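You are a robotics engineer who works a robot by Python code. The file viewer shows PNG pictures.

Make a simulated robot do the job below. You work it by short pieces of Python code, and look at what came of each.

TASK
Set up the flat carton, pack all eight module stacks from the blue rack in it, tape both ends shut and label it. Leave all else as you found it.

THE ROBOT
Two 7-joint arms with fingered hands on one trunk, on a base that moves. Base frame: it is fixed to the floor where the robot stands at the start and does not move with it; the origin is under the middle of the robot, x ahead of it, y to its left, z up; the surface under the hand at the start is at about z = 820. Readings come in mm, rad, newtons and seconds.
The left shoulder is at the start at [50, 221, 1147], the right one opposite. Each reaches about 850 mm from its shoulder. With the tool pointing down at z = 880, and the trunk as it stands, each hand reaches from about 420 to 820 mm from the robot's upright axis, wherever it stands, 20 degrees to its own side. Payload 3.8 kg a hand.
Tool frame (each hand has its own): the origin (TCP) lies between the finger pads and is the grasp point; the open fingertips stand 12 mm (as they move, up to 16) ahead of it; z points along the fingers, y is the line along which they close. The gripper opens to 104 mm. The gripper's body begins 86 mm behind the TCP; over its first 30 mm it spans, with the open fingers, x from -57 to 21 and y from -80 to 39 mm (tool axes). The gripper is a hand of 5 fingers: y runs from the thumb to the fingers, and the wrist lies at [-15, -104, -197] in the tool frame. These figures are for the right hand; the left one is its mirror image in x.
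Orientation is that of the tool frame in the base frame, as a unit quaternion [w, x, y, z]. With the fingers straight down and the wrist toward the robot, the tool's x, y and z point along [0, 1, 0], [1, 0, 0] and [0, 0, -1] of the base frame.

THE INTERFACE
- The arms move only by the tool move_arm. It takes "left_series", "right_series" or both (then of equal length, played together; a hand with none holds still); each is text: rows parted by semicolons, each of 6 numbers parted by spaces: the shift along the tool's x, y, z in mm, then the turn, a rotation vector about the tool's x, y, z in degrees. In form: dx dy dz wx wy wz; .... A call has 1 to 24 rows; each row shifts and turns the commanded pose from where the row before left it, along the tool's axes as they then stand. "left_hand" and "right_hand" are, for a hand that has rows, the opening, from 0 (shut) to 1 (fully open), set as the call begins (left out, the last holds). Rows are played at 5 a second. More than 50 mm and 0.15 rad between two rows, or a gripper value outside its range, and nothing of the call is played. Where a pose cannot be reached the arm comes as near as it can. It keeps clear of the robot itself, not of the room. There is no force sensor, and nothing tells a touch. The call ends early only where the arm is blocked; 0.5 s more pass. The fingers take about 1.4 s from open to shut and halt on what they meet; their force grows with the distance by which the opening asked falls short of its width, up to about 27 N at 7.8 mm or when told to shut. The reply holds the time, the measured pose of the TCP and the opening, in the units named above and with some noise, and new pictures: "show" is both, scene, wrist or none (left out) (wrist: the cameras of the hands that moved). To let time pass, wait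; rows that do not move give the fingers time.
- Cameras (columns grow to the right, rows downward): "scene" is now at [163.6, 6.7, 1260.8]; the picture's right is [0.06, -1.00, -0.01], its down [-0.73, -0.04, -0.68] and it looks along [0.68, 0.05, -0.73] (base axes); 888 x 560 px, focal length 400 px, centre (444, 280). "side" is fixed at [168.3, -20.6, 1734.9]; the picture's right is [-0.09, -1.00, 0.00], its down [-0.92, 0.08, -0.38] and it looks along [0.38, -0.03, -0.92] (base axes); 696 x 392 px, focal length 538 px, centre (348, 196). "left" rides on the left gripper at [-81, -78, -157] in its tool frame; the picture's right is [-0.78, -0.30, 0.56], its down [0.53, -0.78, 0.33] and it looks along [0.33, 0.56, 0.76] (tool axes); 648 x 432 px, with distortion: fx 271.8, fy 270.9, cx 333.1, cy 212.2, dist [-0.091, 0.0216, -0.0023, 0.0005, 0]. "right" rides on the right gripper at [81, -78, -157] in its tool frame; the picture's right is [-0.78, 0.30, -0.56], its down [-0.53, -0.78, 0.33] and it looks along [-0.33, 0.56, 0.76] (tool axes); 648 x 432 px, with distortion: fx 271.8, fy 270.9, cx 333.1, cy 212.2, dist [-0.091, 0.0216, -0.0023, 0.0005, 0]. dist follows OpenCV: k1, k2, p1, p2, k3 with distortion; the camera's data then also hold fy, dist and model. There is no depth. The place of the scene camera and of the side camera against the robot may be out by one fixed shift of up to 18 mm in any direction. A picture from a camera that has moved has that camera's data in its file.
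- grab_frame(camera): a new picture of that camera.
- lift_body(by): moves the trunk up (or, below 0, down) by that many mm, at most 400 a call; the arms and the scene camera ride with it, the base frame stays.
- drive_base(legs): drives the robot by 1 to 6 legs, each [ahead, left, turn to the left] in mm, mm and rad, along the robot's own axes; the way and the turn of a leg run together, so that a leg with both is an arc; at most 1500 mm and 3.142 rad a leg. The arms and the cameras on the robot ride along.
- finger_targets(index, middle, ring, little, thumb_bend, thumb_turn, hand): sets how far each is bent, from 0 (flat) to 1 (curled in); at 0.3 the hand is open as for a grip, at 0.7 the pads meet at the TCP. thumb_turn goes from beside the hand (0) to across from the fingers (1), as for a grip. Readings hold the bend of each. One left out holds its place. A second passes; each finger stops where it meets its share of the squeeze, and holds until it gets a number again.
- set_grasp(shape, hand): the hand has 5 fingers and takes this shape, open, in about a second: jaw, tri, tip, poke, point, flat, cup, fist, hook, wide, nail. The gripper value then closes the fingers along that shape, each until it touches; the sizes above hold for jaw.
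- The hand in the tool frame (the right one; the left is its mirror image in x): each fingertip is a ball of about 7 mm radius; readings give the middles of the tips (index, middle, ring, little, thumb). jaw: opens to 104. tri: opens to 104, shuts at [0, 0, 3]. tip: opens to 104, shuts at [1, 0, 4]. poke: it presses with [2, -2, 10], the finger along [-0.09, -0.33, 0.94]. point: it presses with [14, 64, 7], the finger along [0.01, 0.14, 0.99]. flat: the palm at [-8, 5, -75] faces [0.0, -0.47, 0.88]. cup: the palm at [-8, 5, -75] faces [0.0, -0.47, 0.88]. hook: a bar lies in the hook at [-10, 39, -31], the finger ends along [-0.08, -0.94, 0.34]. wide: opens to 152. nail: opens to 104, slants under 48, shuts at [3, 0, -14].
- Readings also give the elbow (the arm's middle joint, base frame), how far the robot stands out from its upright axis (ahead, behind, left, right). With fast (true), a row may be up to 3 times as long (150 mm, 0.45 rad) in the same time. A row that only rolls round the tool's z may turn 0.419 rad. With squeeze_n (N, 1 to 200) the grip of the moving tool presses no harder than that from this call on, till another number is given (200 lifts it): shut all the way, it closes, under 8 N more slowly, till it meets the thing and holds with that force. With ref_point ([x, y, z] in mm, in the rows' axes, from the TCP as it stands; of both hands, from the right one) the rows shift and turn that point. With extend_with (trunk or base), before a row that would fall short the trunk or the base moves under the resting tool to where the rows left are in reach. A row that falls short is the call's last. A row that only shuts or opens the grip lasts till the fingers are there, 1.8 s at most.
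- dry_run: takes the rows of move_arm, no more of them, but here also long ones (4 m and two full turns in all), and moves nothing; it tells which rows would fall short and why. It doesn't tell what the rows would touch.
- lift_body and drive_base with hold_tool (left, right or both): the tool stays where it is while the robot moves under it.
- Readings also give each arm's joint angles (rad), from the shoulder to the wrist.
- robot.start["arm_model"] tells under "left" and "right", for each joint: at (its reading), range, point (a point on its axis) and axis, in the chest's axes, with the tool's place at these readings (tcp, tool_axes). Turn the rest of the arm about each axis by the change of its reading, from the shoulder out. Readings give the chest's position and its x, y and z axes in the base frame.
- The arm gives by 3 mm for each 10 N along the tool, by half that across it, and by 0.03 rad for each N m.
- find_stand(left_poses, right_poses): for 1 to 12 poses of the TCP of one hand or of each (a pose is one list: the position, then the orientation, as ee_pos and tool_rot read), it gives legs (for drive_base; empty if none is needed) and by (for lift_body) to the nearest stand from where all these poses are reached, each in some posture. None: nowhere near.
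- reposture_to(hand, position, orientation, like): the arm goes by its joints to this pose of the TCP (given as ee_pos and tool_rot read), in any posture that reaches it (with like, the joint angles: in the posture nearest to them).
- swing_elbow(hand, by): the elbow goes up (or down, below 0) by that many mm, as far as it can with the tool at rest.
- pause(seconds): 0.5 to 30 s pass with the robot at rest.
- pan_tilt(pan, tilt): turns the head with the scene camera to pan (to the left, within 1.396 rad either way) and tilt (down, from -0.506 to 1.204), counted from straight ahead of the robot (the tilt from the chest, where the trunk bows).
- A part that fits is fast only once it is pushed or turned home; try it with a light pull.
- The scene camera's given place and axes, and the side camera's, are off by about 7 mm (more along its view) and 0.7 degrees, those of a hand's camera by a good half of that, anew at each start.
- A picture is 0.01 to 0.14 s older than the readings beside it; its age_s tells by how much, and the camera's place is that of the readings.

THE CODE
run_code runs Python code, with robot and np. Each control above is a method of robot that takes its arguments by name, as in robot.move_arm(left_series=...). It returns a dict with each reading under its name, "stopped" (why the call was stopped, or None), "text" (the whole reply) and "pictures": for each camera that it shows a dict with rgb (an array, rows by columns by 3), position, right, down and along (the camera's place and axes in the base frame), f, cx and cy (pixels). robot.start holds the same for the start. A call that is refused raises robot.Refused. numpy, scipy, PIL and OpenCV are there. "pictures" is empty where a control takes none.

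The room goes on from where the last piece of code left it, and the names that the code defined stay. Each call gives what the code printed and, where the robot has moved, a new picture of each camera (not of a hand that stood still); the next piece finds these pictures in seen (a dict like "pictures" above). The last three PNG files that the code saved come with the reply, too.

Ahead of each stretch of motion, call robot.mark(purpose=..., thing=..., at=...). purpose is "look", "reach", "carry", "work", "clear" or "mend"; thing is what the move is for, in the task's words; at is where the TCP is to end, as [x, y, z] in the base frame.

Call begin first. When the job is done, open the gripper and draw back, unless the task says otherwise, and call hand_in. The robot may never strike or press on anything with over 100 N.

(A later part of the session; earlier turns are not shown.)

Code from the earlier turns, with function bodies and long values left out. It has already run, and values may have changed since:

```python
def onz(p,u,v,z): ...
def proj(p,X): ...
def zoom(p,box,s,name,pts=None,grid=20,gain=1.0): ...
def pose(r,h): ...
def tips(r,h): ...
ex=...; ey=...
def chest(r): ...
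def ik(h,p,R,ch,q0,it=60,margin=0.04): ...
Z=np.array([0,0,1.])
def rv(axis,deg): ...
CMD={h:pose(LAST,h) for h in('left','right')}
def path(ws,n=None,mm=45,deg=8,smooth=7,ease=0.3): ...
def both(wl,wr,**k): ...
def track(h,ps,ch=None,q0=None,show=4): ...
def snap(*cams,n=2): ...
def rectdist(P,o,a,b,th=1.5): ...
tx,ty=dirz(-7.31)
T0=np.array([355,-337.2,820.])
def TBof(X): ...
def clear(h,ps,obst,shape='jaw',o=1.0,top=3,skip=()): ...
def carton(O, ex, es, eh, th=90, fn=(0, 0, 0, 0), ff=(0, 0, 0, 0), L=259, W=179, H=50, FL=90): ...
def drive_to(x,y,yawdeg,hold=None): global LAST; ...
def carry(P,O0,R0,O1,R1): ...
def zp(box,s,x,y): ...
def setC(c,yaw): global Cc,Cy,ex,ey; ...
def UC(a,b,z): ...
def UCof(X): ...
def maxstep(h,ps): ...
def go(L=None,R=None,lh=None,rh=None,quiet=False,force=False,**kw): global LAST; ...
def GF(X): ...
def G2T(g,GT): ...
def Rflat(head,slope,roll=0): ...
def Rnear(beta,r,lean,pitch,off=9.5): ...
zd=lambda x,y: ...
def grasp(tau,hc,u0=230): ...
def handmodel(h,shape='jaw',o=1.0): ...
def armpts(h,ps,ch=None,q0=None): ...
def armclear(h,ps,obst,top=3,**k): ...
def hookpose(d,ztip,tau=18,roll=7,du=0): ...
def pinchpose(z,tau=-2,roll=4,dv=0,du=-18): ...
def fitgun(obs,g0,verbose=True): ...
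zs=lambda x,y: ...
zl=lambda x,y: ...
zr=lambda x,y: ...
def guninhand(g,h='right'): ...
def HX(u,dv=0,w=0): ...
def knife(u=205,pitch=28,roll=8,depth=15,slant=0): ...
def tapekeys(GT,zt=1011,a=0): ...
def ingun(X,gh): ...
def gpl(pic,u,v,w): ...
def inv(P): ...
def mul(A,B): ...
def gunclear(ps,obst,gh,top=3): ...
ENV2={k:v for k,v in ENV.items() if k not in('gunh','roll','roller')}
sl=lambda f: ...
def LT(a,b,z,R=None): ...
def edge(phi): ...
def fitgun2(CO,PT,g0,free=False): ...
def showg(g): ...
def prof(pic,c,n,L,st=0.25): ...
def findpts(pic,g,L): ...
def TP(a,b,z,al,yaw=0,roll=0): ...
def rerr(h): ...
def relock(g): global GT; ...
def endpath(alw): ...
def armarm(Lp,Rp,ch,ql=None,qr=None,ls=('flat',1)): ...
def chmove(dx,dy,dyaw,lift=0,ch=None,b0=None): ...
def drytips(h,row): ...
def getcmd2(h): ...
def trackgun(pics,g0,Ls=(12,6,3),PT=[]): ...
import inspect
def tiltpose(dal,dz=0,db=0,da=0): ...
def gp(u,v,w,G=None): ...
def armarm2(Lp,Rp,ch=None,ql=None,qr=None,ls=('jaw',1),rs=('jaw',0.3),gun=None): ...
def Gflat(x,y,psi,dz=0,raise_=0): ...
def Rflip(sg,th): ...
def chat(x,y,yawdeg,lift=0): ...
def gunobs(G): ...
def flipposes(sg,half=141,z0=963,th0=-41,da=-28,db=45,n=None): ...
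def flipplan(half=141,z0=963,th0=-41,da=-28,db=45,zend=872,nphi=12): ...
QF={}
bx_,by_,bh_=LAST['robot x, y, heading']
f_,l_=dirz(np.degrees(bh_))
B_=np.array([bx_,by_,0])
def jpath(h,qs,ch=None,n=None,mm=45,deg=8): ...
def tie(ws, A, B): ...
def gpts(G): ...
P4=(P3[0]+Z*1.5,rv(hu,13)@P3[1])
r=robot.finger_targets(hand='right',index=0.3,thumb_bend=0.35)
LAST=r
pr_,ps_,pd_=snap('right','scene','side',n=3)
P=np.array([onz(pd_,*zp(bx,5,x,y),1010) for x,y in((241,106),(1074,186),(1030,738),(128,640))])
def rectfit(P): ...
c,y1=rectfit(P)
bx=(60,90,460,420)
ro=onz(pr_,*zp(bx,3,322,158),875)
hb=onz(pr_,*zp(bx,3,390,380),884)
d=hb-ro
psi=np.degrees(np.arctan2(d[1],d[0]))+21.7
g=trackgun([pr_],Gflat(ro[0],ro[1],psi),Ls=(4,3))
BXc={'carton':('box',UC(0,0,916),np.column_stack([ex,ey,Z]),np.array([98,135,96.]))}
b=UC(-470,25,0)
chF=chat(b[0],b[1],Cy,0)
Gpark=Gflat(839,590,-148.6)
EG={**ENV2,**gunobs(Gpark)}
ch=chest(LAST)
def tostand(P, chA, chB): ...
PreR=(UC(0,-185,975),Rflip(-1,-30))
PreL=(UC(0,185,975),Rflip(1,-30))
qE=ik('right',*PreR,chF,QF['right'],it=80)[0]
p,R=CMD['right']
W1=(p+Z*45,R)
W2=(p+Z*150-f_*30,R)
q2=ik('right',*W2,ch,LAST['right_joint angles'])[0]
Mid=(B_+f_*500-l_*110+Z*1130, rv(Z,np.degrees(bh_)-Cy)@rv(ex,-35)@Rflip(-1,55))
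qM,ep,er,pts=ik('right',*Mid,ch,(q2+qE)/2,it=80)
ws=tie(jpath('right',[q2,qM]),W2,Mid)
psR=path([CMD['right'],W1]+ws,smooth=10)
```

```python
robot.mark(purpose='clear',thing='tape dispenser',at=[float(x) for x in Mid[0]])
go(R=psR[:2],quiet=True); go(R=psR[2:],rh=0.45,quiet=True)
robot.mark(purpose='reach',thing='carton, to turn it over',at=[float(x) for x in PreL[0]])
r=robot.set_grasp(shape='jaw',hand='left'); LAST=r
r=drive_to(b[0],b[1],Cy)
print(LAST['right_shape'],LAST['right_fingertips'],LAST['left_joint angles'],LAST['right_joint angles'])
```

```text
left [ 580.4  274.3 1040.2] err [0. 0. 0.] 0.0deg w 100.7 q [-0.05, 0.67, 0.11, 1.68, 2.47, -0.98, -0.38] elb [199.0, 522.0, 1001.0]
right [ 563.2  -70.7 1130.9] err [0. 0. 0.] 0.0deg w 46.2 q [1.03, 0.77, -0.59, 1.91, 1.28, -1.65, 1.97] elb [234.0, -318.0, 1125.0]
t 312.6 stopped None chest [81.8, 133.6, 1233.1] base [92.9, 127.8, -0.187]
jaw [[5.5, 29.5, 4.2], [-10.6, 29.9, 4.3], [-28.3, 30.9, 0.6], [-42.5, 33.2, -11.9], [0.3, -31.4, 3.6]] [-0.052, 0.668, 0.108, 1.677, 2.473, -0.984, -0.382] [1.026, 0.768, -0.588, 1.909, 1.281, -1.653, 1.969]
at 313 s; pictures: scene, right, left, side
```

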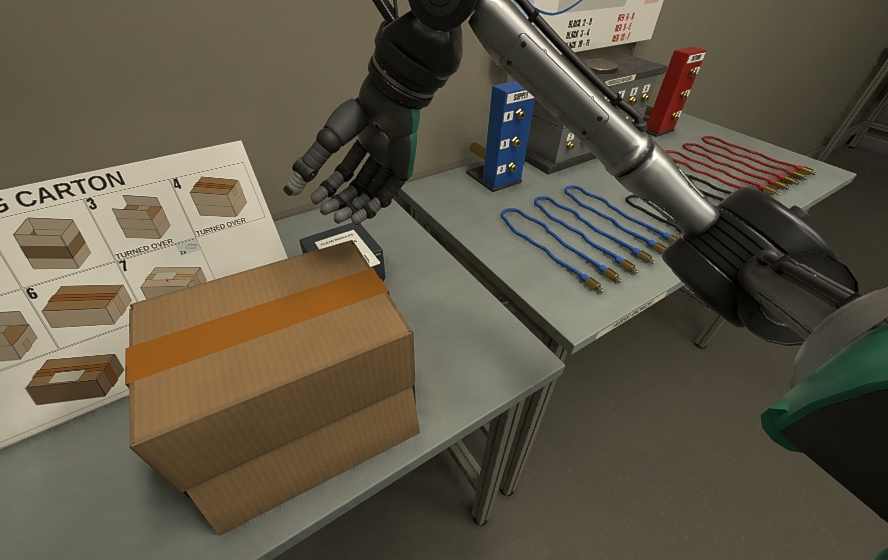

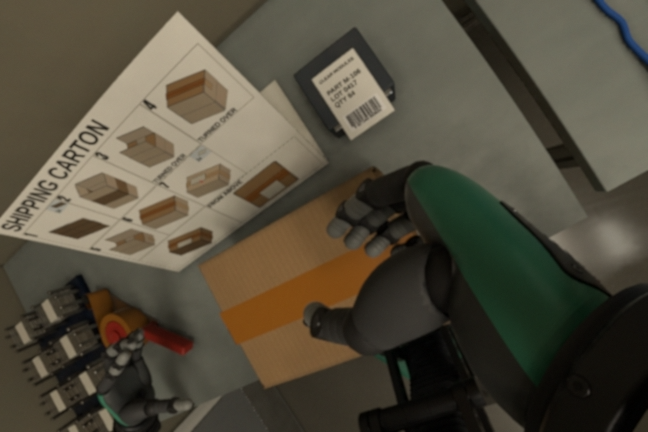

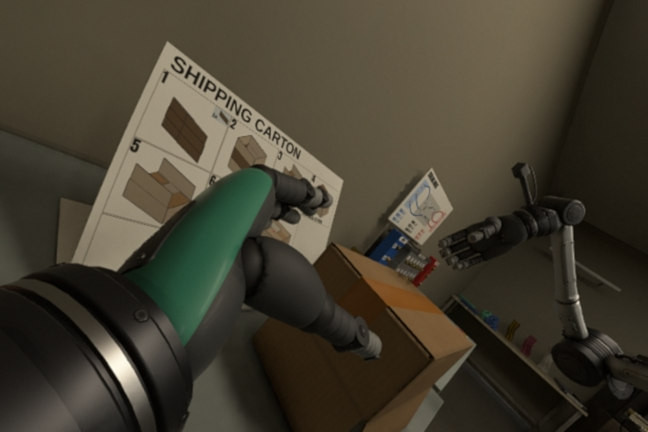

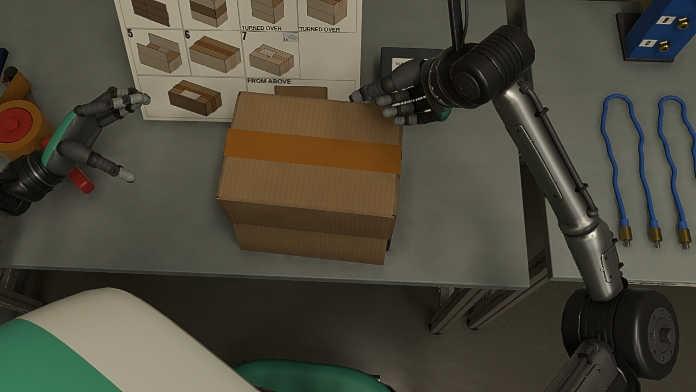

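```python
ch=chest(LAST)
PreR=(UC(0,-165,972),Rflip(-1,-35)); PreL=(UC(0,165,972),Rflip(1,-35))
qE=ik('right',*PreR,ch,QF['right'],it=80)[0]
WR=(UC(5,-185,1035),rv(ex,-12)@Rflip(-1,15)); qW=ik('right',*WR,ch,(np.array(LAST['right_joint angles'])*.4+qE*.6),it=80)[0]; print(qW.round(2))
wr=[CMD['right'],WR,(UC(0,-178,985),Rflip(-1,-24)),PreR]; wl=[CMD['left'],(UC(0,195,995),Rflip(1,-28)),PreL]
psL,psR=both(wl,wr,smooth=20); print(len(psR))
print(track('right',psR,show=3)[1:]); print(track('left',psL,show=6)[1:])
for h,ps in(('left',psL),('right',psR)): clear(h,ps,{**EG,**BXc},'jaw',0.45); armclear(h,ps,{**EG,**BXc})
```

```text
[-0.   0.9  0.1  1.9  1.8 -0.9  0.7]
14
right 0 [ 557.9  -82.  1119.9] [0.91, 0.86, -0.53, 1.97, 1.3, -1.52, 1.89] e 0 0 elb [ 207. -330. 1118.] wr [ 455. -192. 1285.]
right 3 [ 537.9 -124.6 1078.2] [0.38, 1.11, -0.26, 2.06, 1.48, -0.96, 1.47] e 0 0 elb [ 101. -358. 1111.] wr [ 406. -264. 1193.]
right 6 [ 518.5 -163.9 1033. ] [-0.04, 0.92, 0.05, 1.9, 1.92, -0.77, 0.57] e 0 0 elb [  47. -322. 1053.] wr [ 375. -330. 1079.]
right 9 [ 514.8 -163.6 1002.6] [-0.02, 0.52, 0.15, 1.69, 2.1, -0.98, -0.11] e 0 0 elb [  60. -240.  979.] wr [ 375. -337.  984.]
right 12 [ 514.9 -154.2  978.2] [0.1, 0.3, 0.21, 1.43, 2.19, -1.25, -0.58] e 0 0 elb [ 101. -189.  956.] wr [ 395. -331.  913.]
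right 13 [ 516.1 -148.1  972. ] [0.13, 0.26, 0.22, 1.36, 2.2, -1.31, -0.69] e 0 0 elb [ 112. -180.  954.] wr [ 402. -327.  900.]
(np.float64(0.00202155900900199), np.float64(0.4549228424982181))
left 0 [ 580.9  268.8 1036.6] [-0.04, 0.63, 0.11, 1.67, 2.43, -1.0, -0.38] e 0 0 elb [201. 514. 994.] wr [528. 480. 985.]
left 6 [ 583.4  223.9 1006.7] [0.04, 0.41, 0.1, 1.58, 2.26, -1.09, -0.48] e 0 0 elb [208. 454. 962.] wr [536. 434. 947.]
left 12 [581.5 180.5 975.8] [0.11, 0.22, 0.11, 1.45, 2.17, -1.19, -0.68] e 0 0 elb [217. 402. 948.] wr [543. 389. 905.]
left 13 [580.5 175.6 972. ] [0.12, 0.2, 0.11, 1.44, 2.17, -1.21, -0.71] e 0 0 elb [218. 395. 947.] wr [544. 384. 900.]
(np.float64(0.00421214354542459), np.float64(0.4277140033318534))
left clear: [((17, 'wrist', 13), 'gunH'), ((19, 'idx', 13), 'carton'), ((22, 'wrist', 13), 'table')]
left arm clear: [((25, 9, 13), 'gunH'), ((30, 9, 13), 'table'), ((121, 9, 6), 'gunN')]
right clear: [((19, 'idx', 13), 'carton'), ((22, 'wrist', 13), 'table'), ((40, 'wrist', 13), 'table2')]
right arm clear: [((30, 9, 13), 'table'), ((48, 9, 13), 'table2'), ((177, 9, 13), 'carton')]
at 313 s; pictures: none, as the robot has not moved
```

```python
go(L=psL,R=psR,lh=0.45,rh=0.45)
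r=robot.pan_tilt(pan=0.0,tilt=0.75); LAST=r
ps_,pd_,pr_,pl_=snap('scene','side','right','left',n=3)
cs=[UC(a,b,z) for z in(1009,908) for a in(-93,93) for b in(-132.5,132.5)]
zoom(pr_,(0,0,648,432),2,'a.png',pts=proj(pr_,cs),gain=1.6); zoom(pl_,(0,0,648,432),2,'b.png',pts=proj(pl_,cs),gain=1.6); zoom(ps_,(200,150,750,540),2.4,'c.png',pts=proj(ps_,cs),gain=1.3)
print([UCof(t) for t in tips(LAST,'left')],[UCof(t) for t in tips(LAST,'right')])
```

```text
left [580.9 173.5 970.7] err [ 0.4 -2.1 -1.3] 0.1deg w 46.7 q [0.12, 0.36, -0.06, 1.43, 2.39, -1.1, -0.82] elb [221.0, 429.0, 961.0]
right [ 515.6 -148.8  972.2] err [-0.5 -0.7  0.2] 0.2deg w 46.2 q [0.13, 0.27, 0.21, 1.37, 2.21, -1.3, -0.7] elb [108.0, -184.0, 952.0]
t 316.5 stopped None chest [82.1, 131.6, 1234.4] base [92.9, 127.7, -0.187]
[array([ 21.8, 158.5, 993.3]), array([ 31.8, 158.5, 978.3]), array([ 40.5, 163. , 966.5]), array([ 52. , 174.9, 954.4]), array([-24.6, 160. , 953.3])] [array([  20.6, -161.7,  993.6]), array([  30.1, -161.6,  980.6]), array([  41.1, -165.4,  966.7]), array([  51.6, -178.4,  956.5]), array([ -26.4, -162.2,  954.5])]
at 318 s; pictures: scene, right, left, side, a.png, b.png, c.png
```

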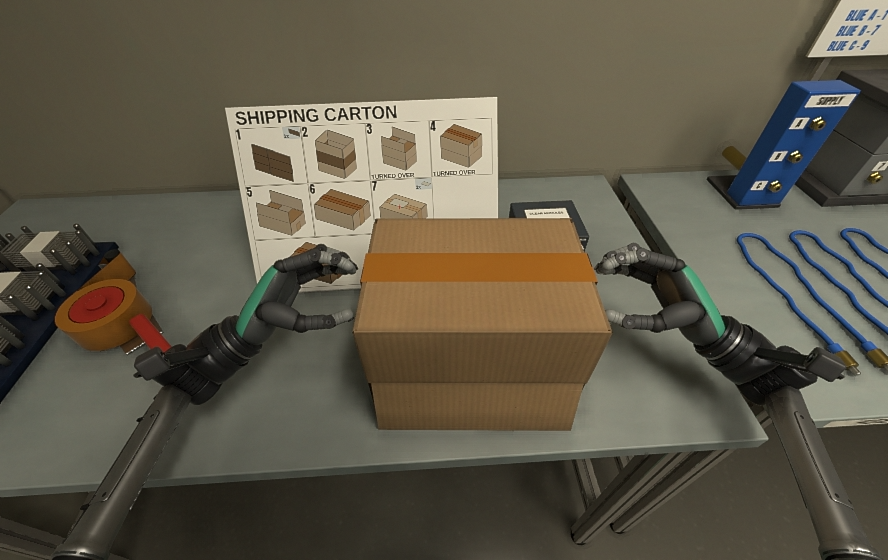

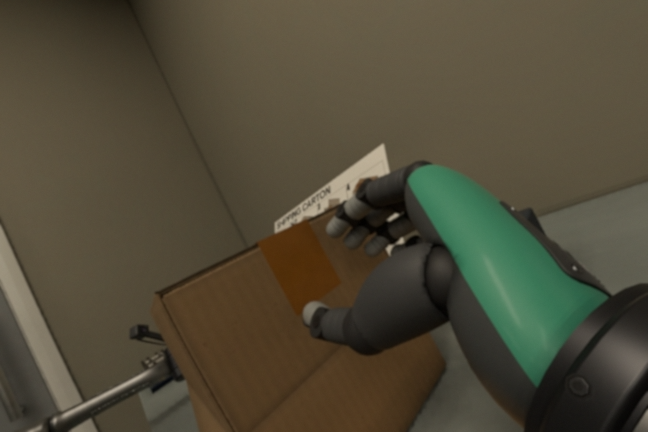

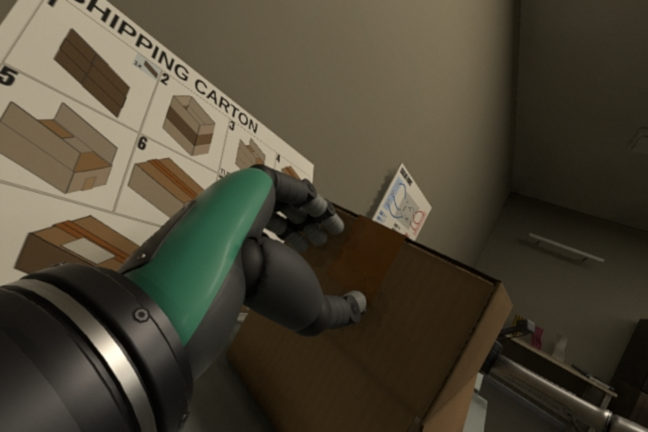

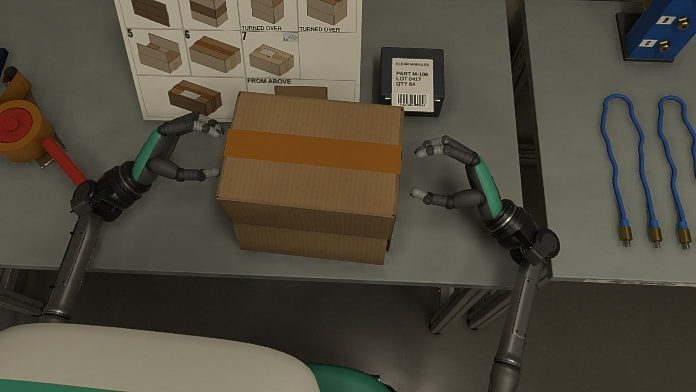

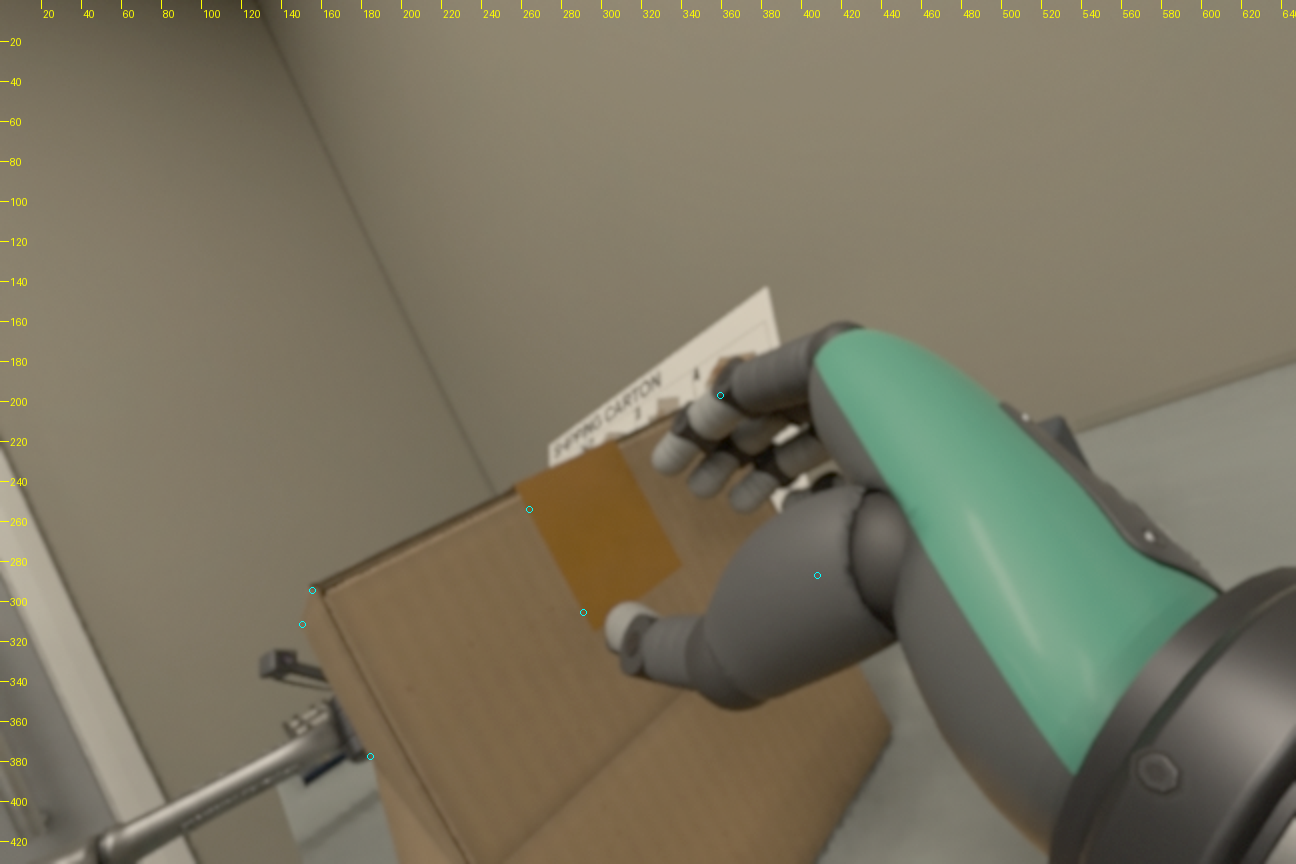

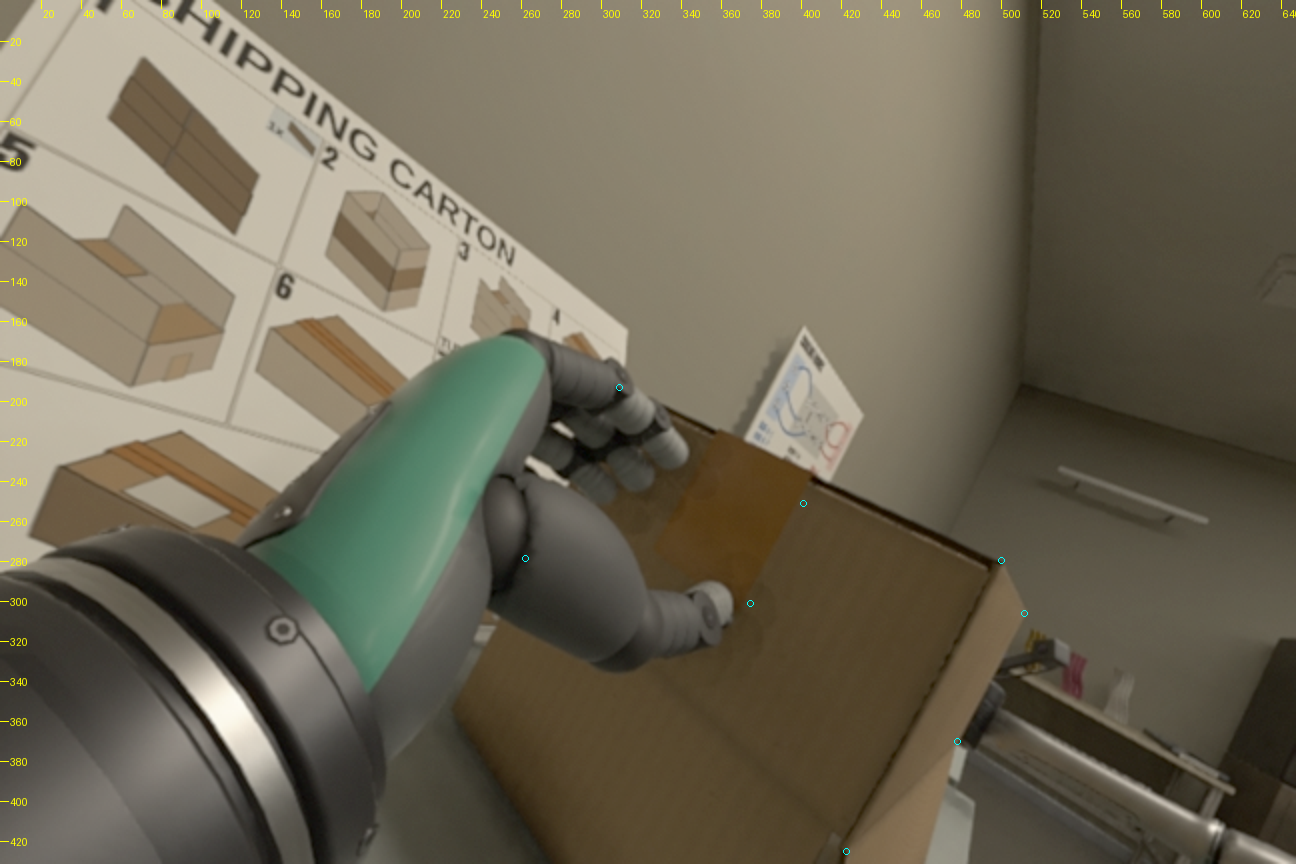

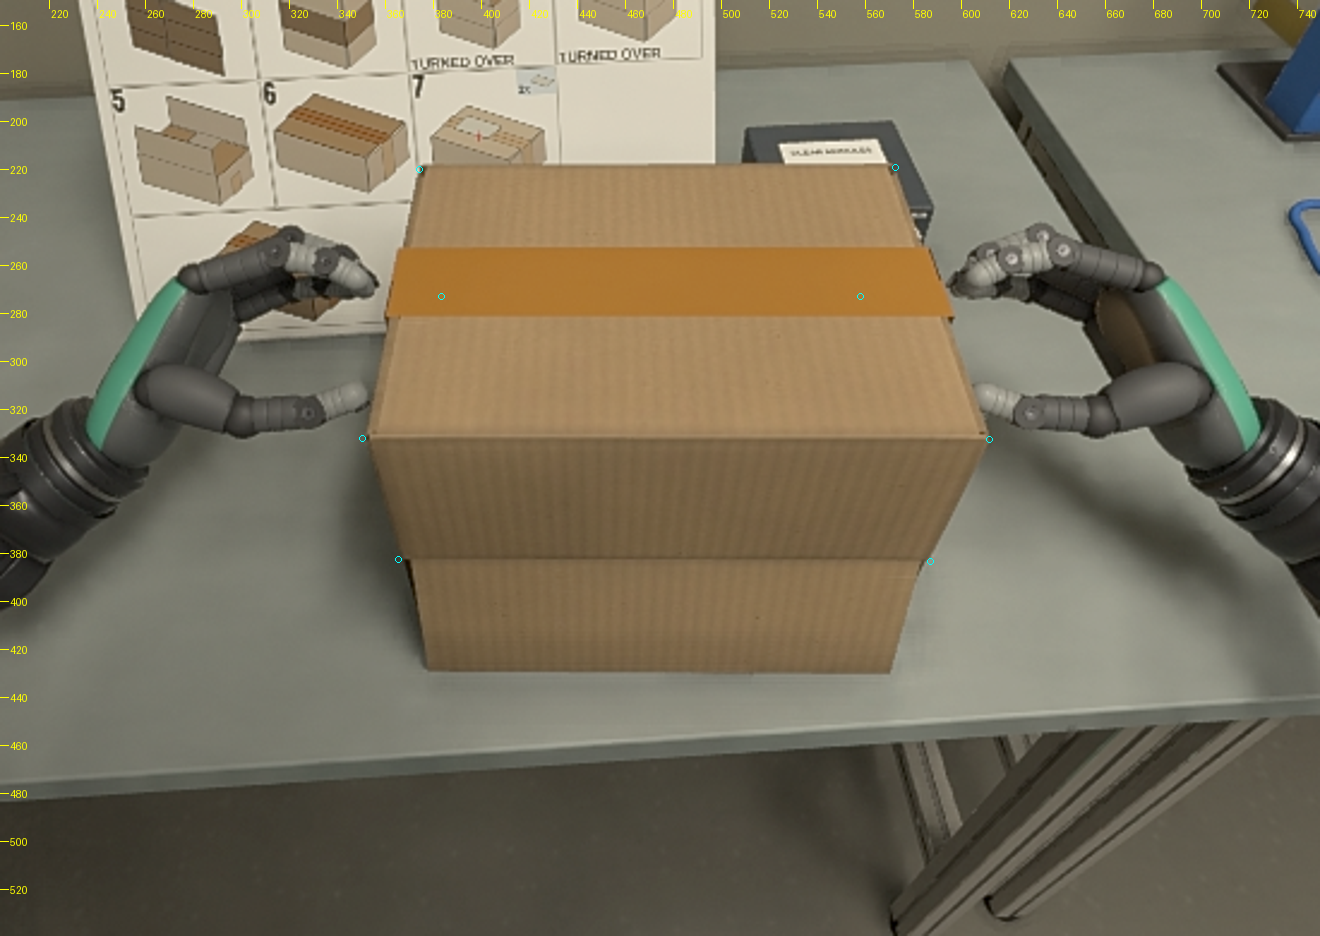

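```python
F=flipplan(half=139.5,z0=965,th0=-38,zend=869,da=-26,db=42,nphi=24)
L=[(UC(0,d,z),Rflip(1,t)) for d,z,t in((150,967,-37),(142,965,-38),(139.5,965,-38))]; R=[(UC(0,-d,z),Rflip(-1,t)) for d,z,t in((150,967,-37),(142,965,-38),(139.5,965,-38))]
go(L=L,R=R)
print(UCof(pose(LAST,'left')[0]),UCof(pose(LAST,'right')[0]),rerr('left'),rerr('right'))
print(maxstep('left',F['left']),maxstep('right',F['right']))
print(track('left',F['left'],show=0)[1:],track('right',F['right'],show=0)[1:])
```

```text
left [577.  153.8 965.1] err [1.5 3.2 0.1] 0.3deg w 47.4 q [0.13, 0.3, -0.07, 1.4, 2.37, -1.12, -0.89] elb [227.0, 415.0, 952.0]
right [ 519. -130.  965.] err [-2.1 -7.   0. ] 0.4deg w 46.6 q [0.14, 0.22, 0.19, 1.34, 2.2, -1.32, -0.77] elb [117.0, -174.0, 953.0]
t 318.9 stopped None chest [81.9, 131.7, 1234.5] base [92.9, 127.7, -0.187]
[  0.8 142.9 965.1] [  -0.7 -146.7  965. ] [-0.2  0.2  0.2] [0.  0.4 0.1]
(np.float64(14.0), np.float64(7.5)) (np.float64(14.0), np.float64(7.5))
(np.float64(0.004321747743303938), np.float64(0.21552153080192848)) (np.float64(0.004033475761754805), np.float64(0.20951306198998654))
at 319 s; pictures: scene, right, left, side
```

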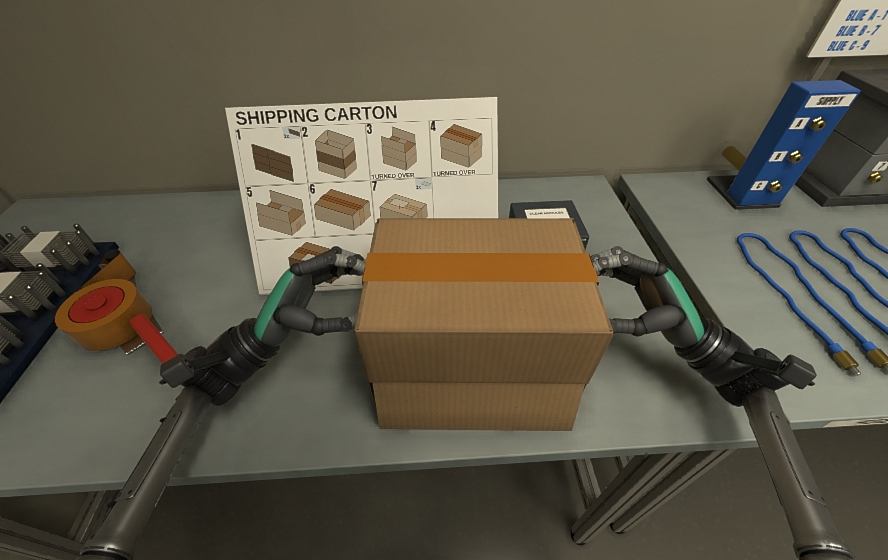

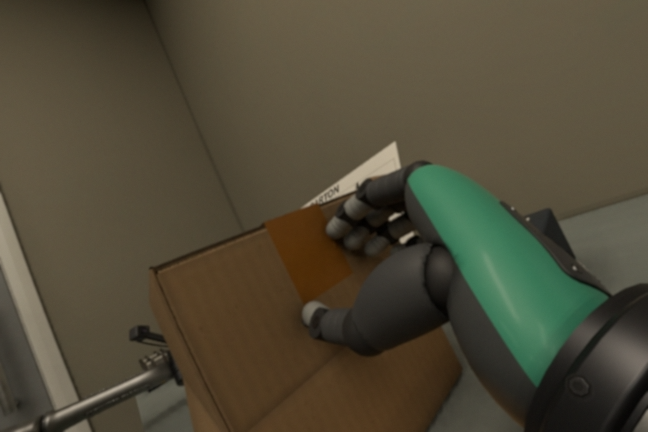

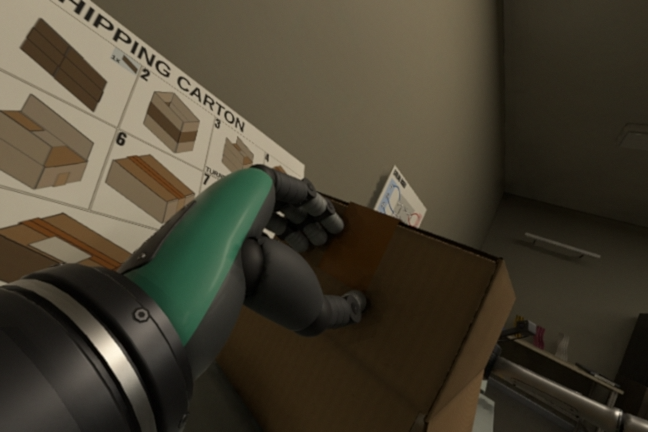

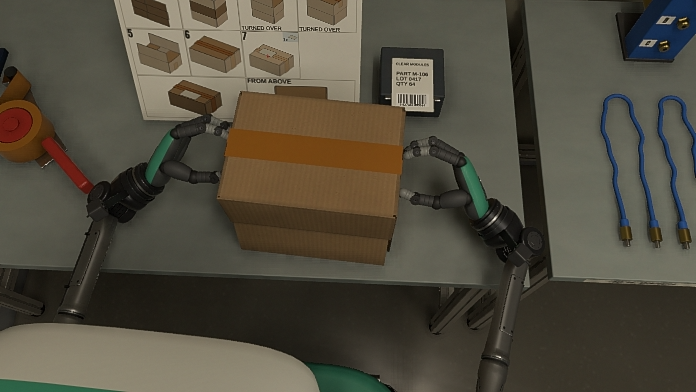

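```python
F=flipplan(half=140.5,z0=965,th0=-38,zend=869,da=-26,db=42,nphi=24)
robot.mark(purpose='carry',thing='carton, turned open end up',at=[float(x) for x in F['left'][-1][0]])
go(L=F['left'][:13],R=F['right'][:13])
print(UCof(pose(LAST,'left')[0]),UCof(pose(LAST,'right')[0]),rerr('left'),rerr('right'))
```

```text
left [569.9 176.9 980.8] err [2.8 2.2 0.8] 0.2deg w 46.4 q [0.48, 1.19, -0.77, 1.88, 2.09, -0.62, 1.21] elb [280.0, 587.0, 1124.0]
right [ 512.5 -108.3  979.4] err [ 0.3 -7.4 -0.6] 0.3deg w 46.6 q [0.11, 0.96, -0.25, 1.88, 1.81, -0.88, 1.31] elb [72.0, -332.0, 1060.0]
t 322.0 stopped None chest [82.3, 131.6, 1234.7] base [92.9, 127.7, -0.187]
[-10.7 164.2 980.8] [ -11.3 -126.7  979.4] [0.1 0.  0.1] [0.1 0.  0.3]
at 322 s; pictures: scene, right, left, side
```

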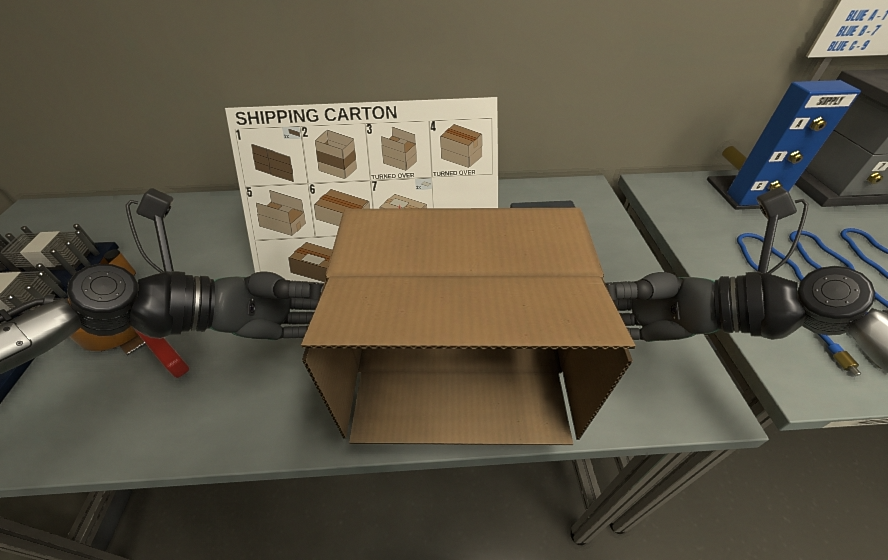

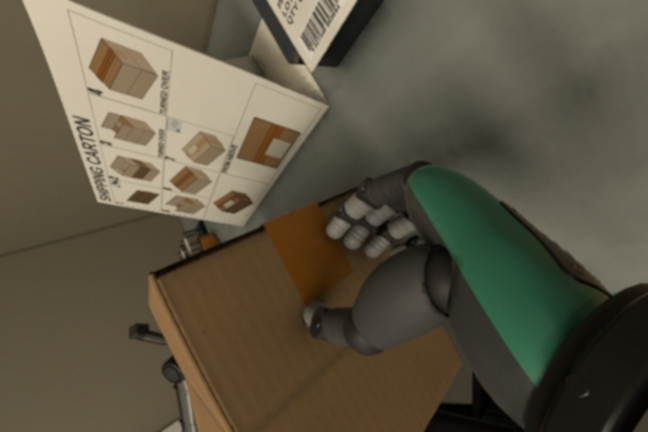

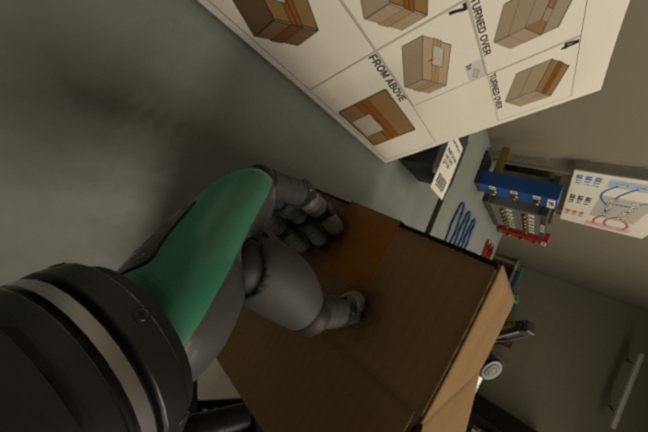

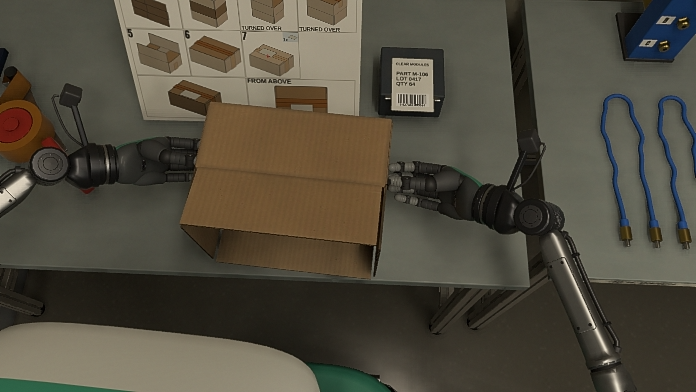

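```python
go(L=F['left'][13:],R=F['right'][13:])
print(UCof(pose(LAST,'left')[0]),UCof(pose(LAST,'right')[0]),rerr('left'),rerr('right'))
ps_,pr_,pl_=snap('scene','right','left',n=2)
zoom(ps_,(200,150,750,540),2.4,'c.png',gain=1.3)
```

```text
left [560.  200.8 869.1] err [1.6 3.  0.1] 0.5deg w 49.8 q [0.89, 0.68, -1.09, 0.92, 2.21, -1.74, 2.11] elb [380.0, 467.0, 1076.0]
right [503.  -83.9 868.4] err [-0.6 -6.1 -0.6] 0.3deg w 46.6 q [0.72, 0.58, -0.74, 0.98, 1.96, -1.8, 2.22] elb [223.0, -267.0, 1040.0]
t 325.4 stopped None chest [80.5, 130.8, 1233.6] base [92.9, 127.8, -0.187]
[-25.  185.7 869.1] [ -25.4 -104.6  868.4] [0.4 0.  0.3] [0.1 0.2 0.3]
at 325 s; pictures: scene, right, left, side, c.png
```

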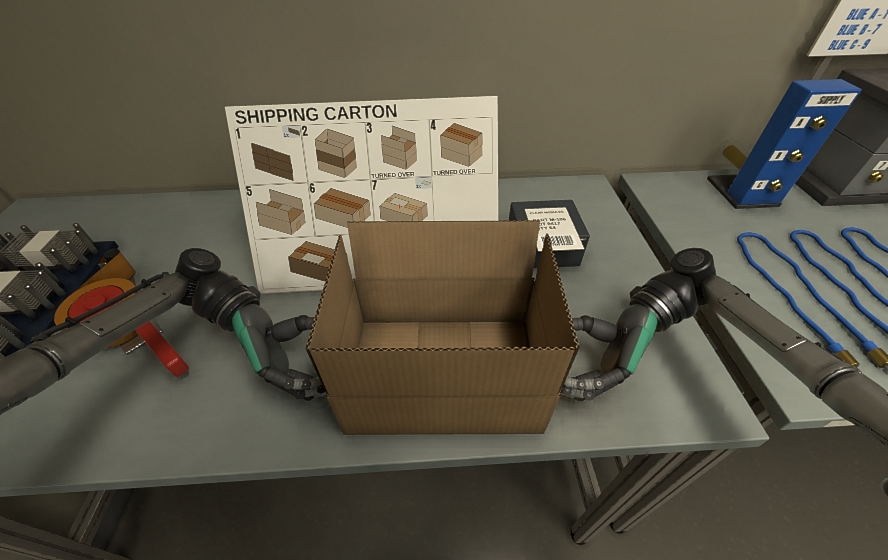

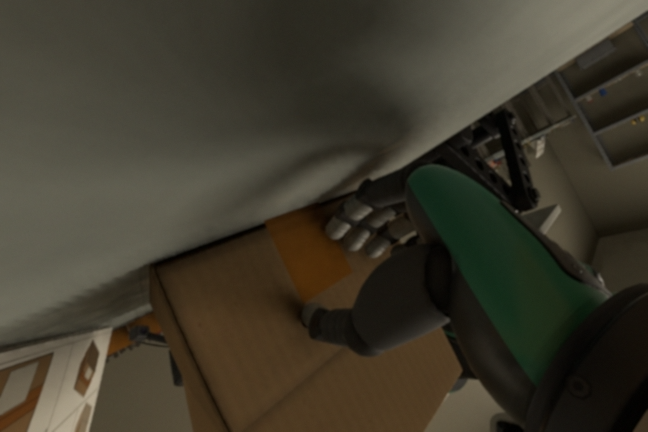

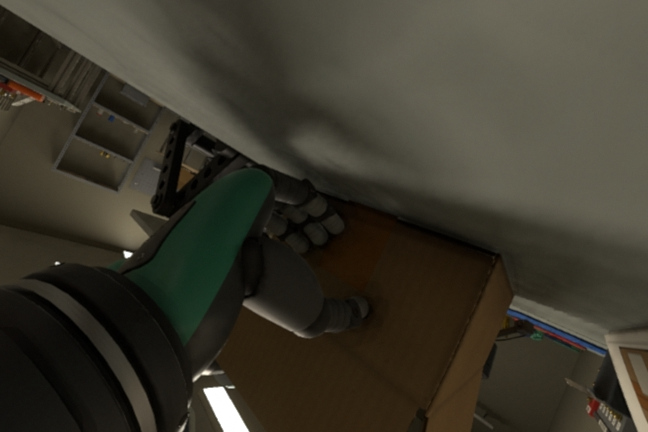

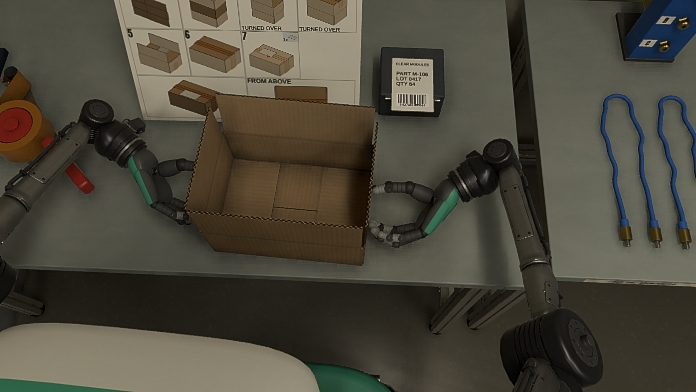

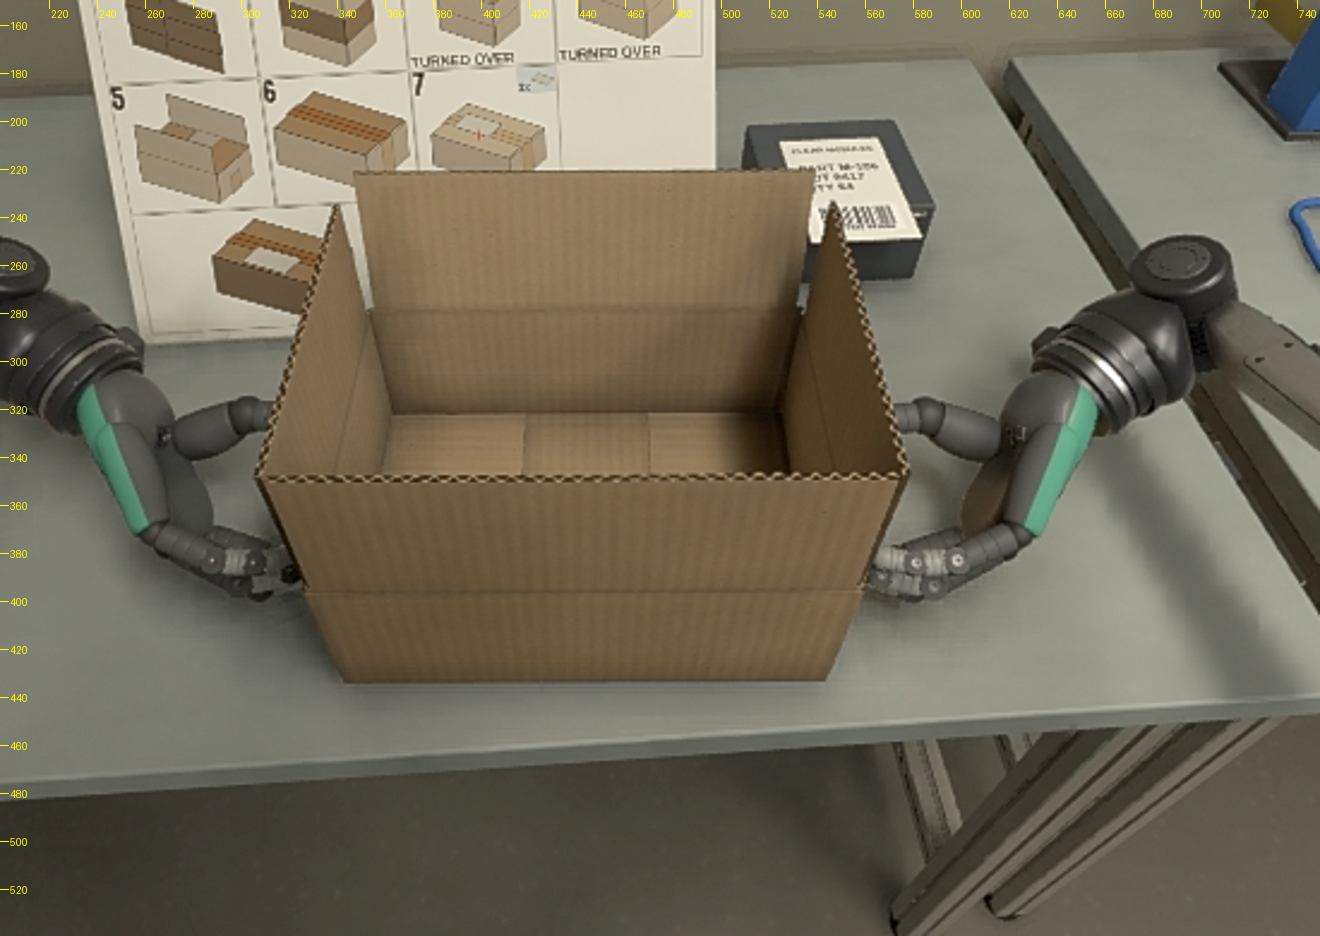

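```python
ps_,pd_=snap('scene','side',n=4)
zoom(pd_,(170,80,400,280),5.5,'a.png',gain=1.4)
zoom(ps_,(0,210,200,400),6,'b.png',gain=1.5)
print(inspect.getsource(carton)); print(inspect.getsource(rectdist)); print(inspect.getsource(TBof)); print(T0,tx,ty)
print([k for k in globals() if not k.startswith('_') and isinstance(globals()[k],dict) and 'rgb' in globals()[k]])
```

```text
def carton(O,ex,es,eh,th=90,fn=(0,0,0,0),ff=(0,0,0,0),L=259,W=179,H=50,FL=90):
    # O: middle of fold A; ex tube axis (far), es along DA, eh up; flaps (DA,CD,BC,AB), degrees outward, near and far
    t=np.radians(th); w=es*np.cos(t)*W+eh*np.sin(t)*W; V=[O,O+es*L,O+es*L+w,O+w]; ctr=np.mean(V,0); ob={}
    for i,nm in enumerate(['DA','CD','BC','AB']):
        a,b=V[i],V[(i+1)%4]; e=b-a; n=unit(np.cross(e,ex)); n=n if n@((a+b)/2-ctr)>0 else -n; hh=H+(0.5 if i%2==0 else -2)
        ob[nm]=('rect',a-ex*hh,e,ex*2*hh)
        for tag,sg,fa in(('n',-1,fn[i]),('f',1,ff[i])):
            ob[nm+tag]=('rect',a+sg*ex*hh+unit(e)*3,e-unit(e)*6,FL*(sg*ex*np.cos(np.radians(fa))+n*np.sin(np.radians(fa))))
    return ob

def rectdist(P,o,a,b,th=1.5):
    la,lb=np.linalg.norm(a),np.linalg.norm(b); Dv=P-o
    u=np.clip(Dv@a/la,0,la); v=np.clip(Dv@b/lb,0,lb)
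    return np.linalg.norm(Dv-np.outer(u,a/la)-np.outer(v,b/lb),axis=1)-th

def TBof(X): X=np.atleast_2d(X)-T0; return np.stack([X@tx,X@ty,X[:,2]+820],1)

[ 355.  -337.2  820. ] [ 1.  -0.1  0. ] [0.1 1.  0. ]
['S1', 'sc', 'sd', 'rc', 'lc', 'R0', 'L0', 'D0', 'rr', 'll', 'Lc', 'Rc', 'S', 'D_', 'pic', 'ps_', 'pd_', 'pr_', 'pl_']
at 325 s; pictures: a.png, b.png
```

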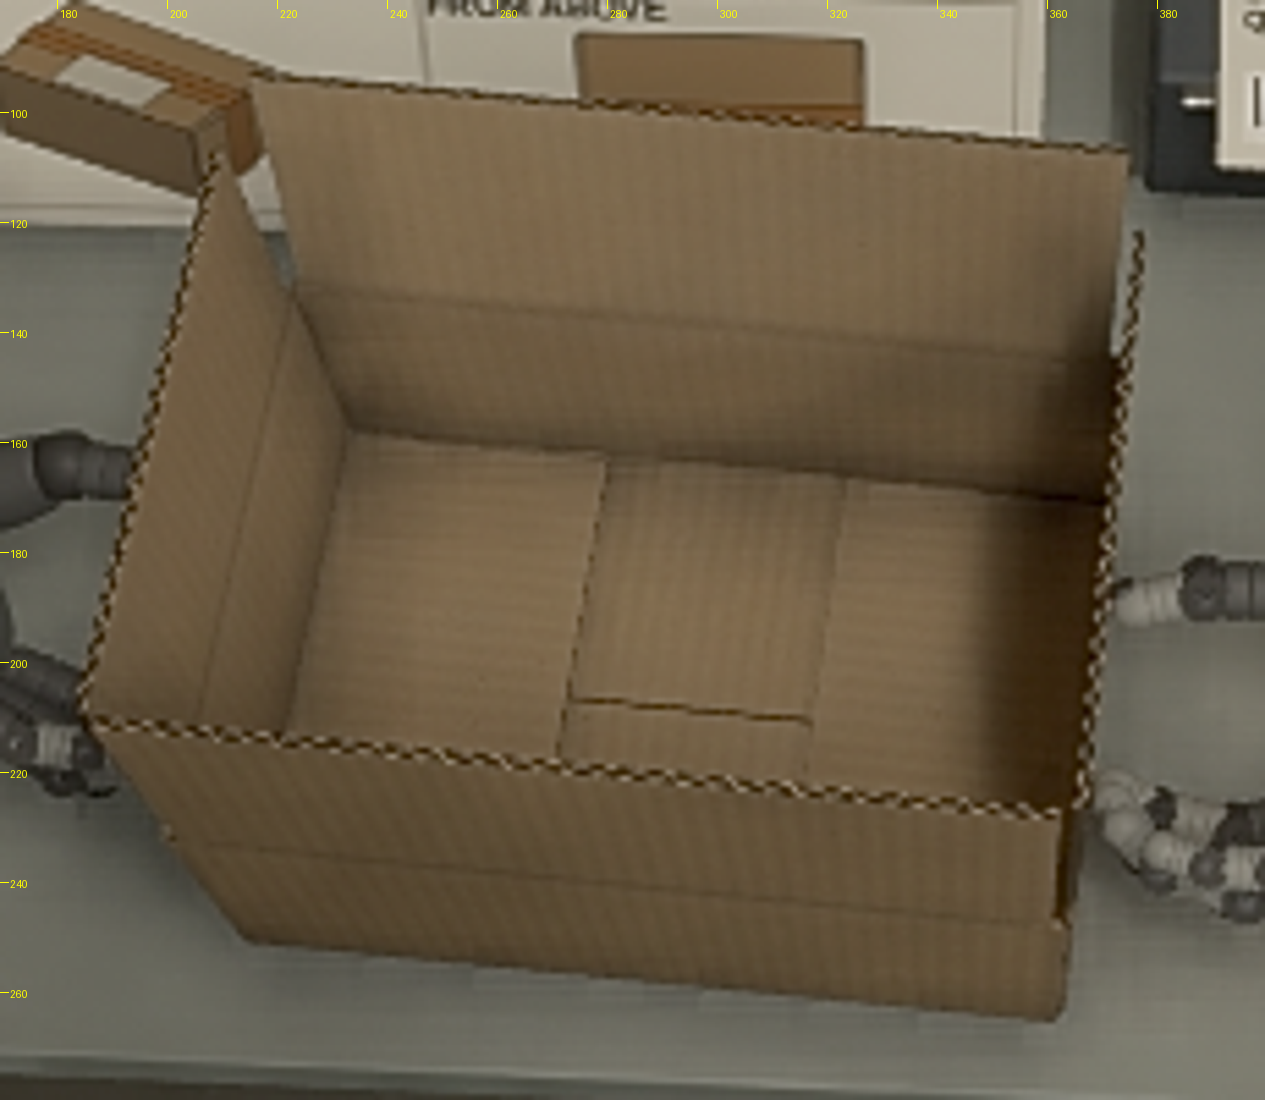

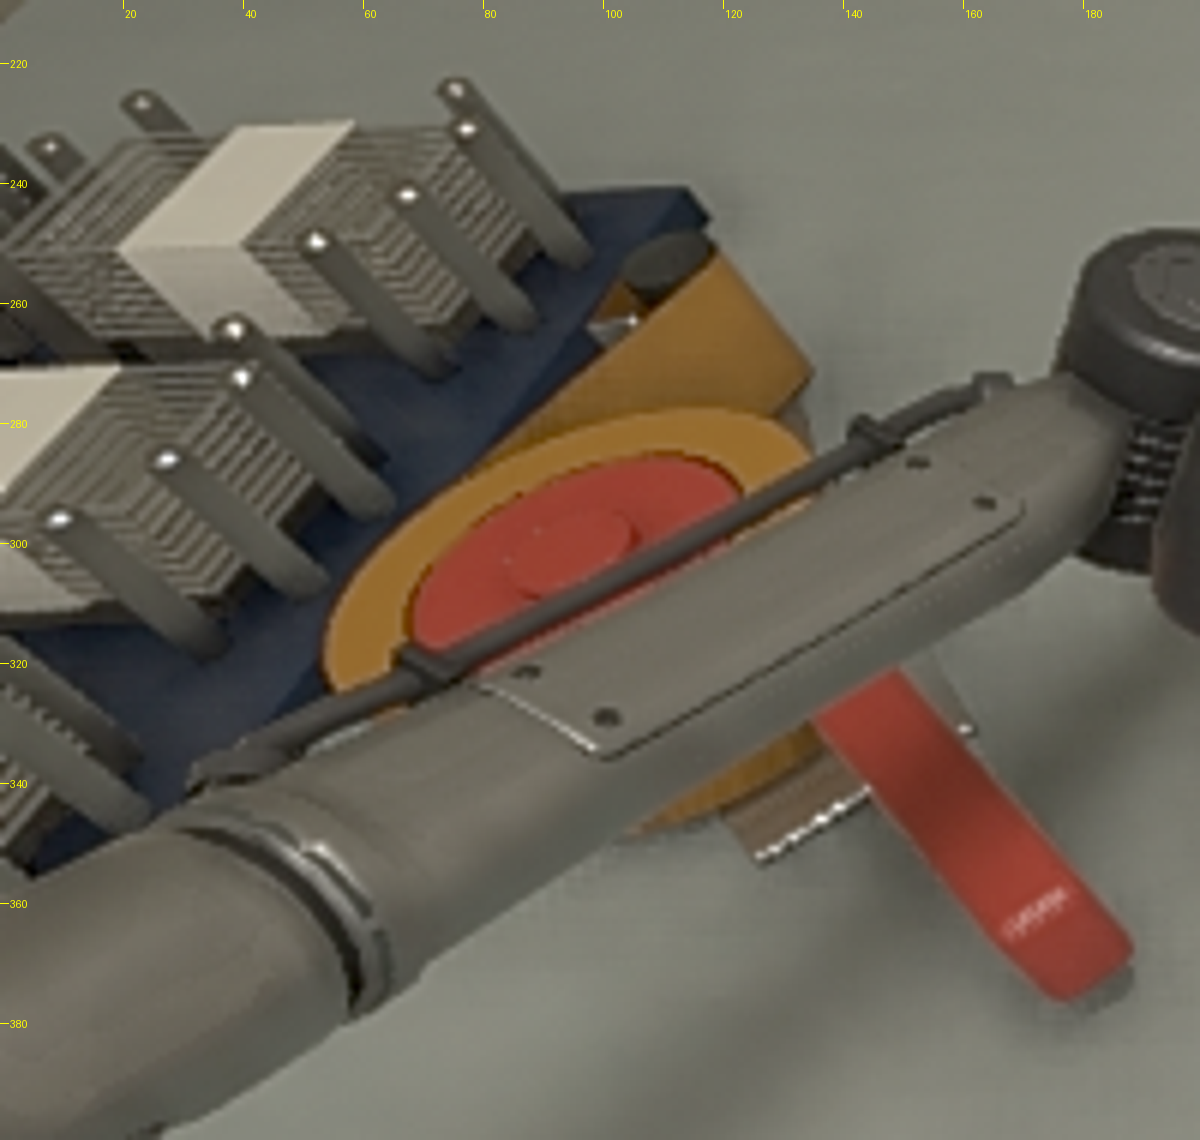

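```python
bx=(170,80,400,280)
for nm,pts,z in(('bottom near',((245,941),(1058,1020)),821),('near flap',((88,718),(1062,814)),1011),('left flap',((213,155),(85,705)),1009),('right flap',((1139,233),(1082,805)),1009),('far flap',((250,73),(1128,150)),1009),('far floor',((348,430),(1105,502)),827),('far hinge',((292,288),(1118,360)),920),('short ends',((607,457),(845,478),(568,698),(812,720)),826)):
    print(nm,[UCof(onz(pd_,*zp(bx,5.5,x,y),z)) for x,y in pts])
bx=(0,210,200,400)
for z in(872,876,880): print(z,[TBof(onz(ps_,*zp(bx,6,x,y),z))[0][:2].round(1).tolist() for x,y in((240,127),(355,121),(243,246),(118,247))])
```

```text
bottom near [array([-120.6,  171.1,  821. ]), array([-116.8,  -91. ,  821. ])]
near flap [array([-116.7,  169. , 1011. ]), array([-114.1,  -87.6, 1011. ])]
left flap [array([  56.7,  173.8, 1009. ]), array([-112.5,  171.4, 1009. ])]
right flap [array([  61.2,  -91.1, 1009. ]), array([-110.3,  -92.5, 1009. ])]
far flap [array([  84.9,  169. , 1009. ]), array([  87.9,  -85.4, 1009. ])]
far floor [array([ 60.5, 172.3, 827. ]), array([ 62.8, -87.9, 827. ])]
far hinge [array([ 63.7, 172. , 920. ]), array([ 67.8, -88.1, 920. ])]
short ends [array([ 60.9,  82.7, 826. ]), array([ 62.2,   0.9, 826. ]), array([-27.9,  81.1, 826. ]), array([-26.5,   0. , 826. ])]
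872 [[440.7, 1152.6], [441.1, 1118.0], [382.7, 1115.6], [384.9, 1152.8]]
876 [[435.3, 1146.3], [435.7, 1112.1], [377.8, 1109.6], [380.0, 1146.5]]
880 [[429.9, 1140.1], [430.4, 1106.2], [372.9, 1103.7], [375.1, 1140.3]]
at 325 s; pictures: none, as the robot has not moved
```

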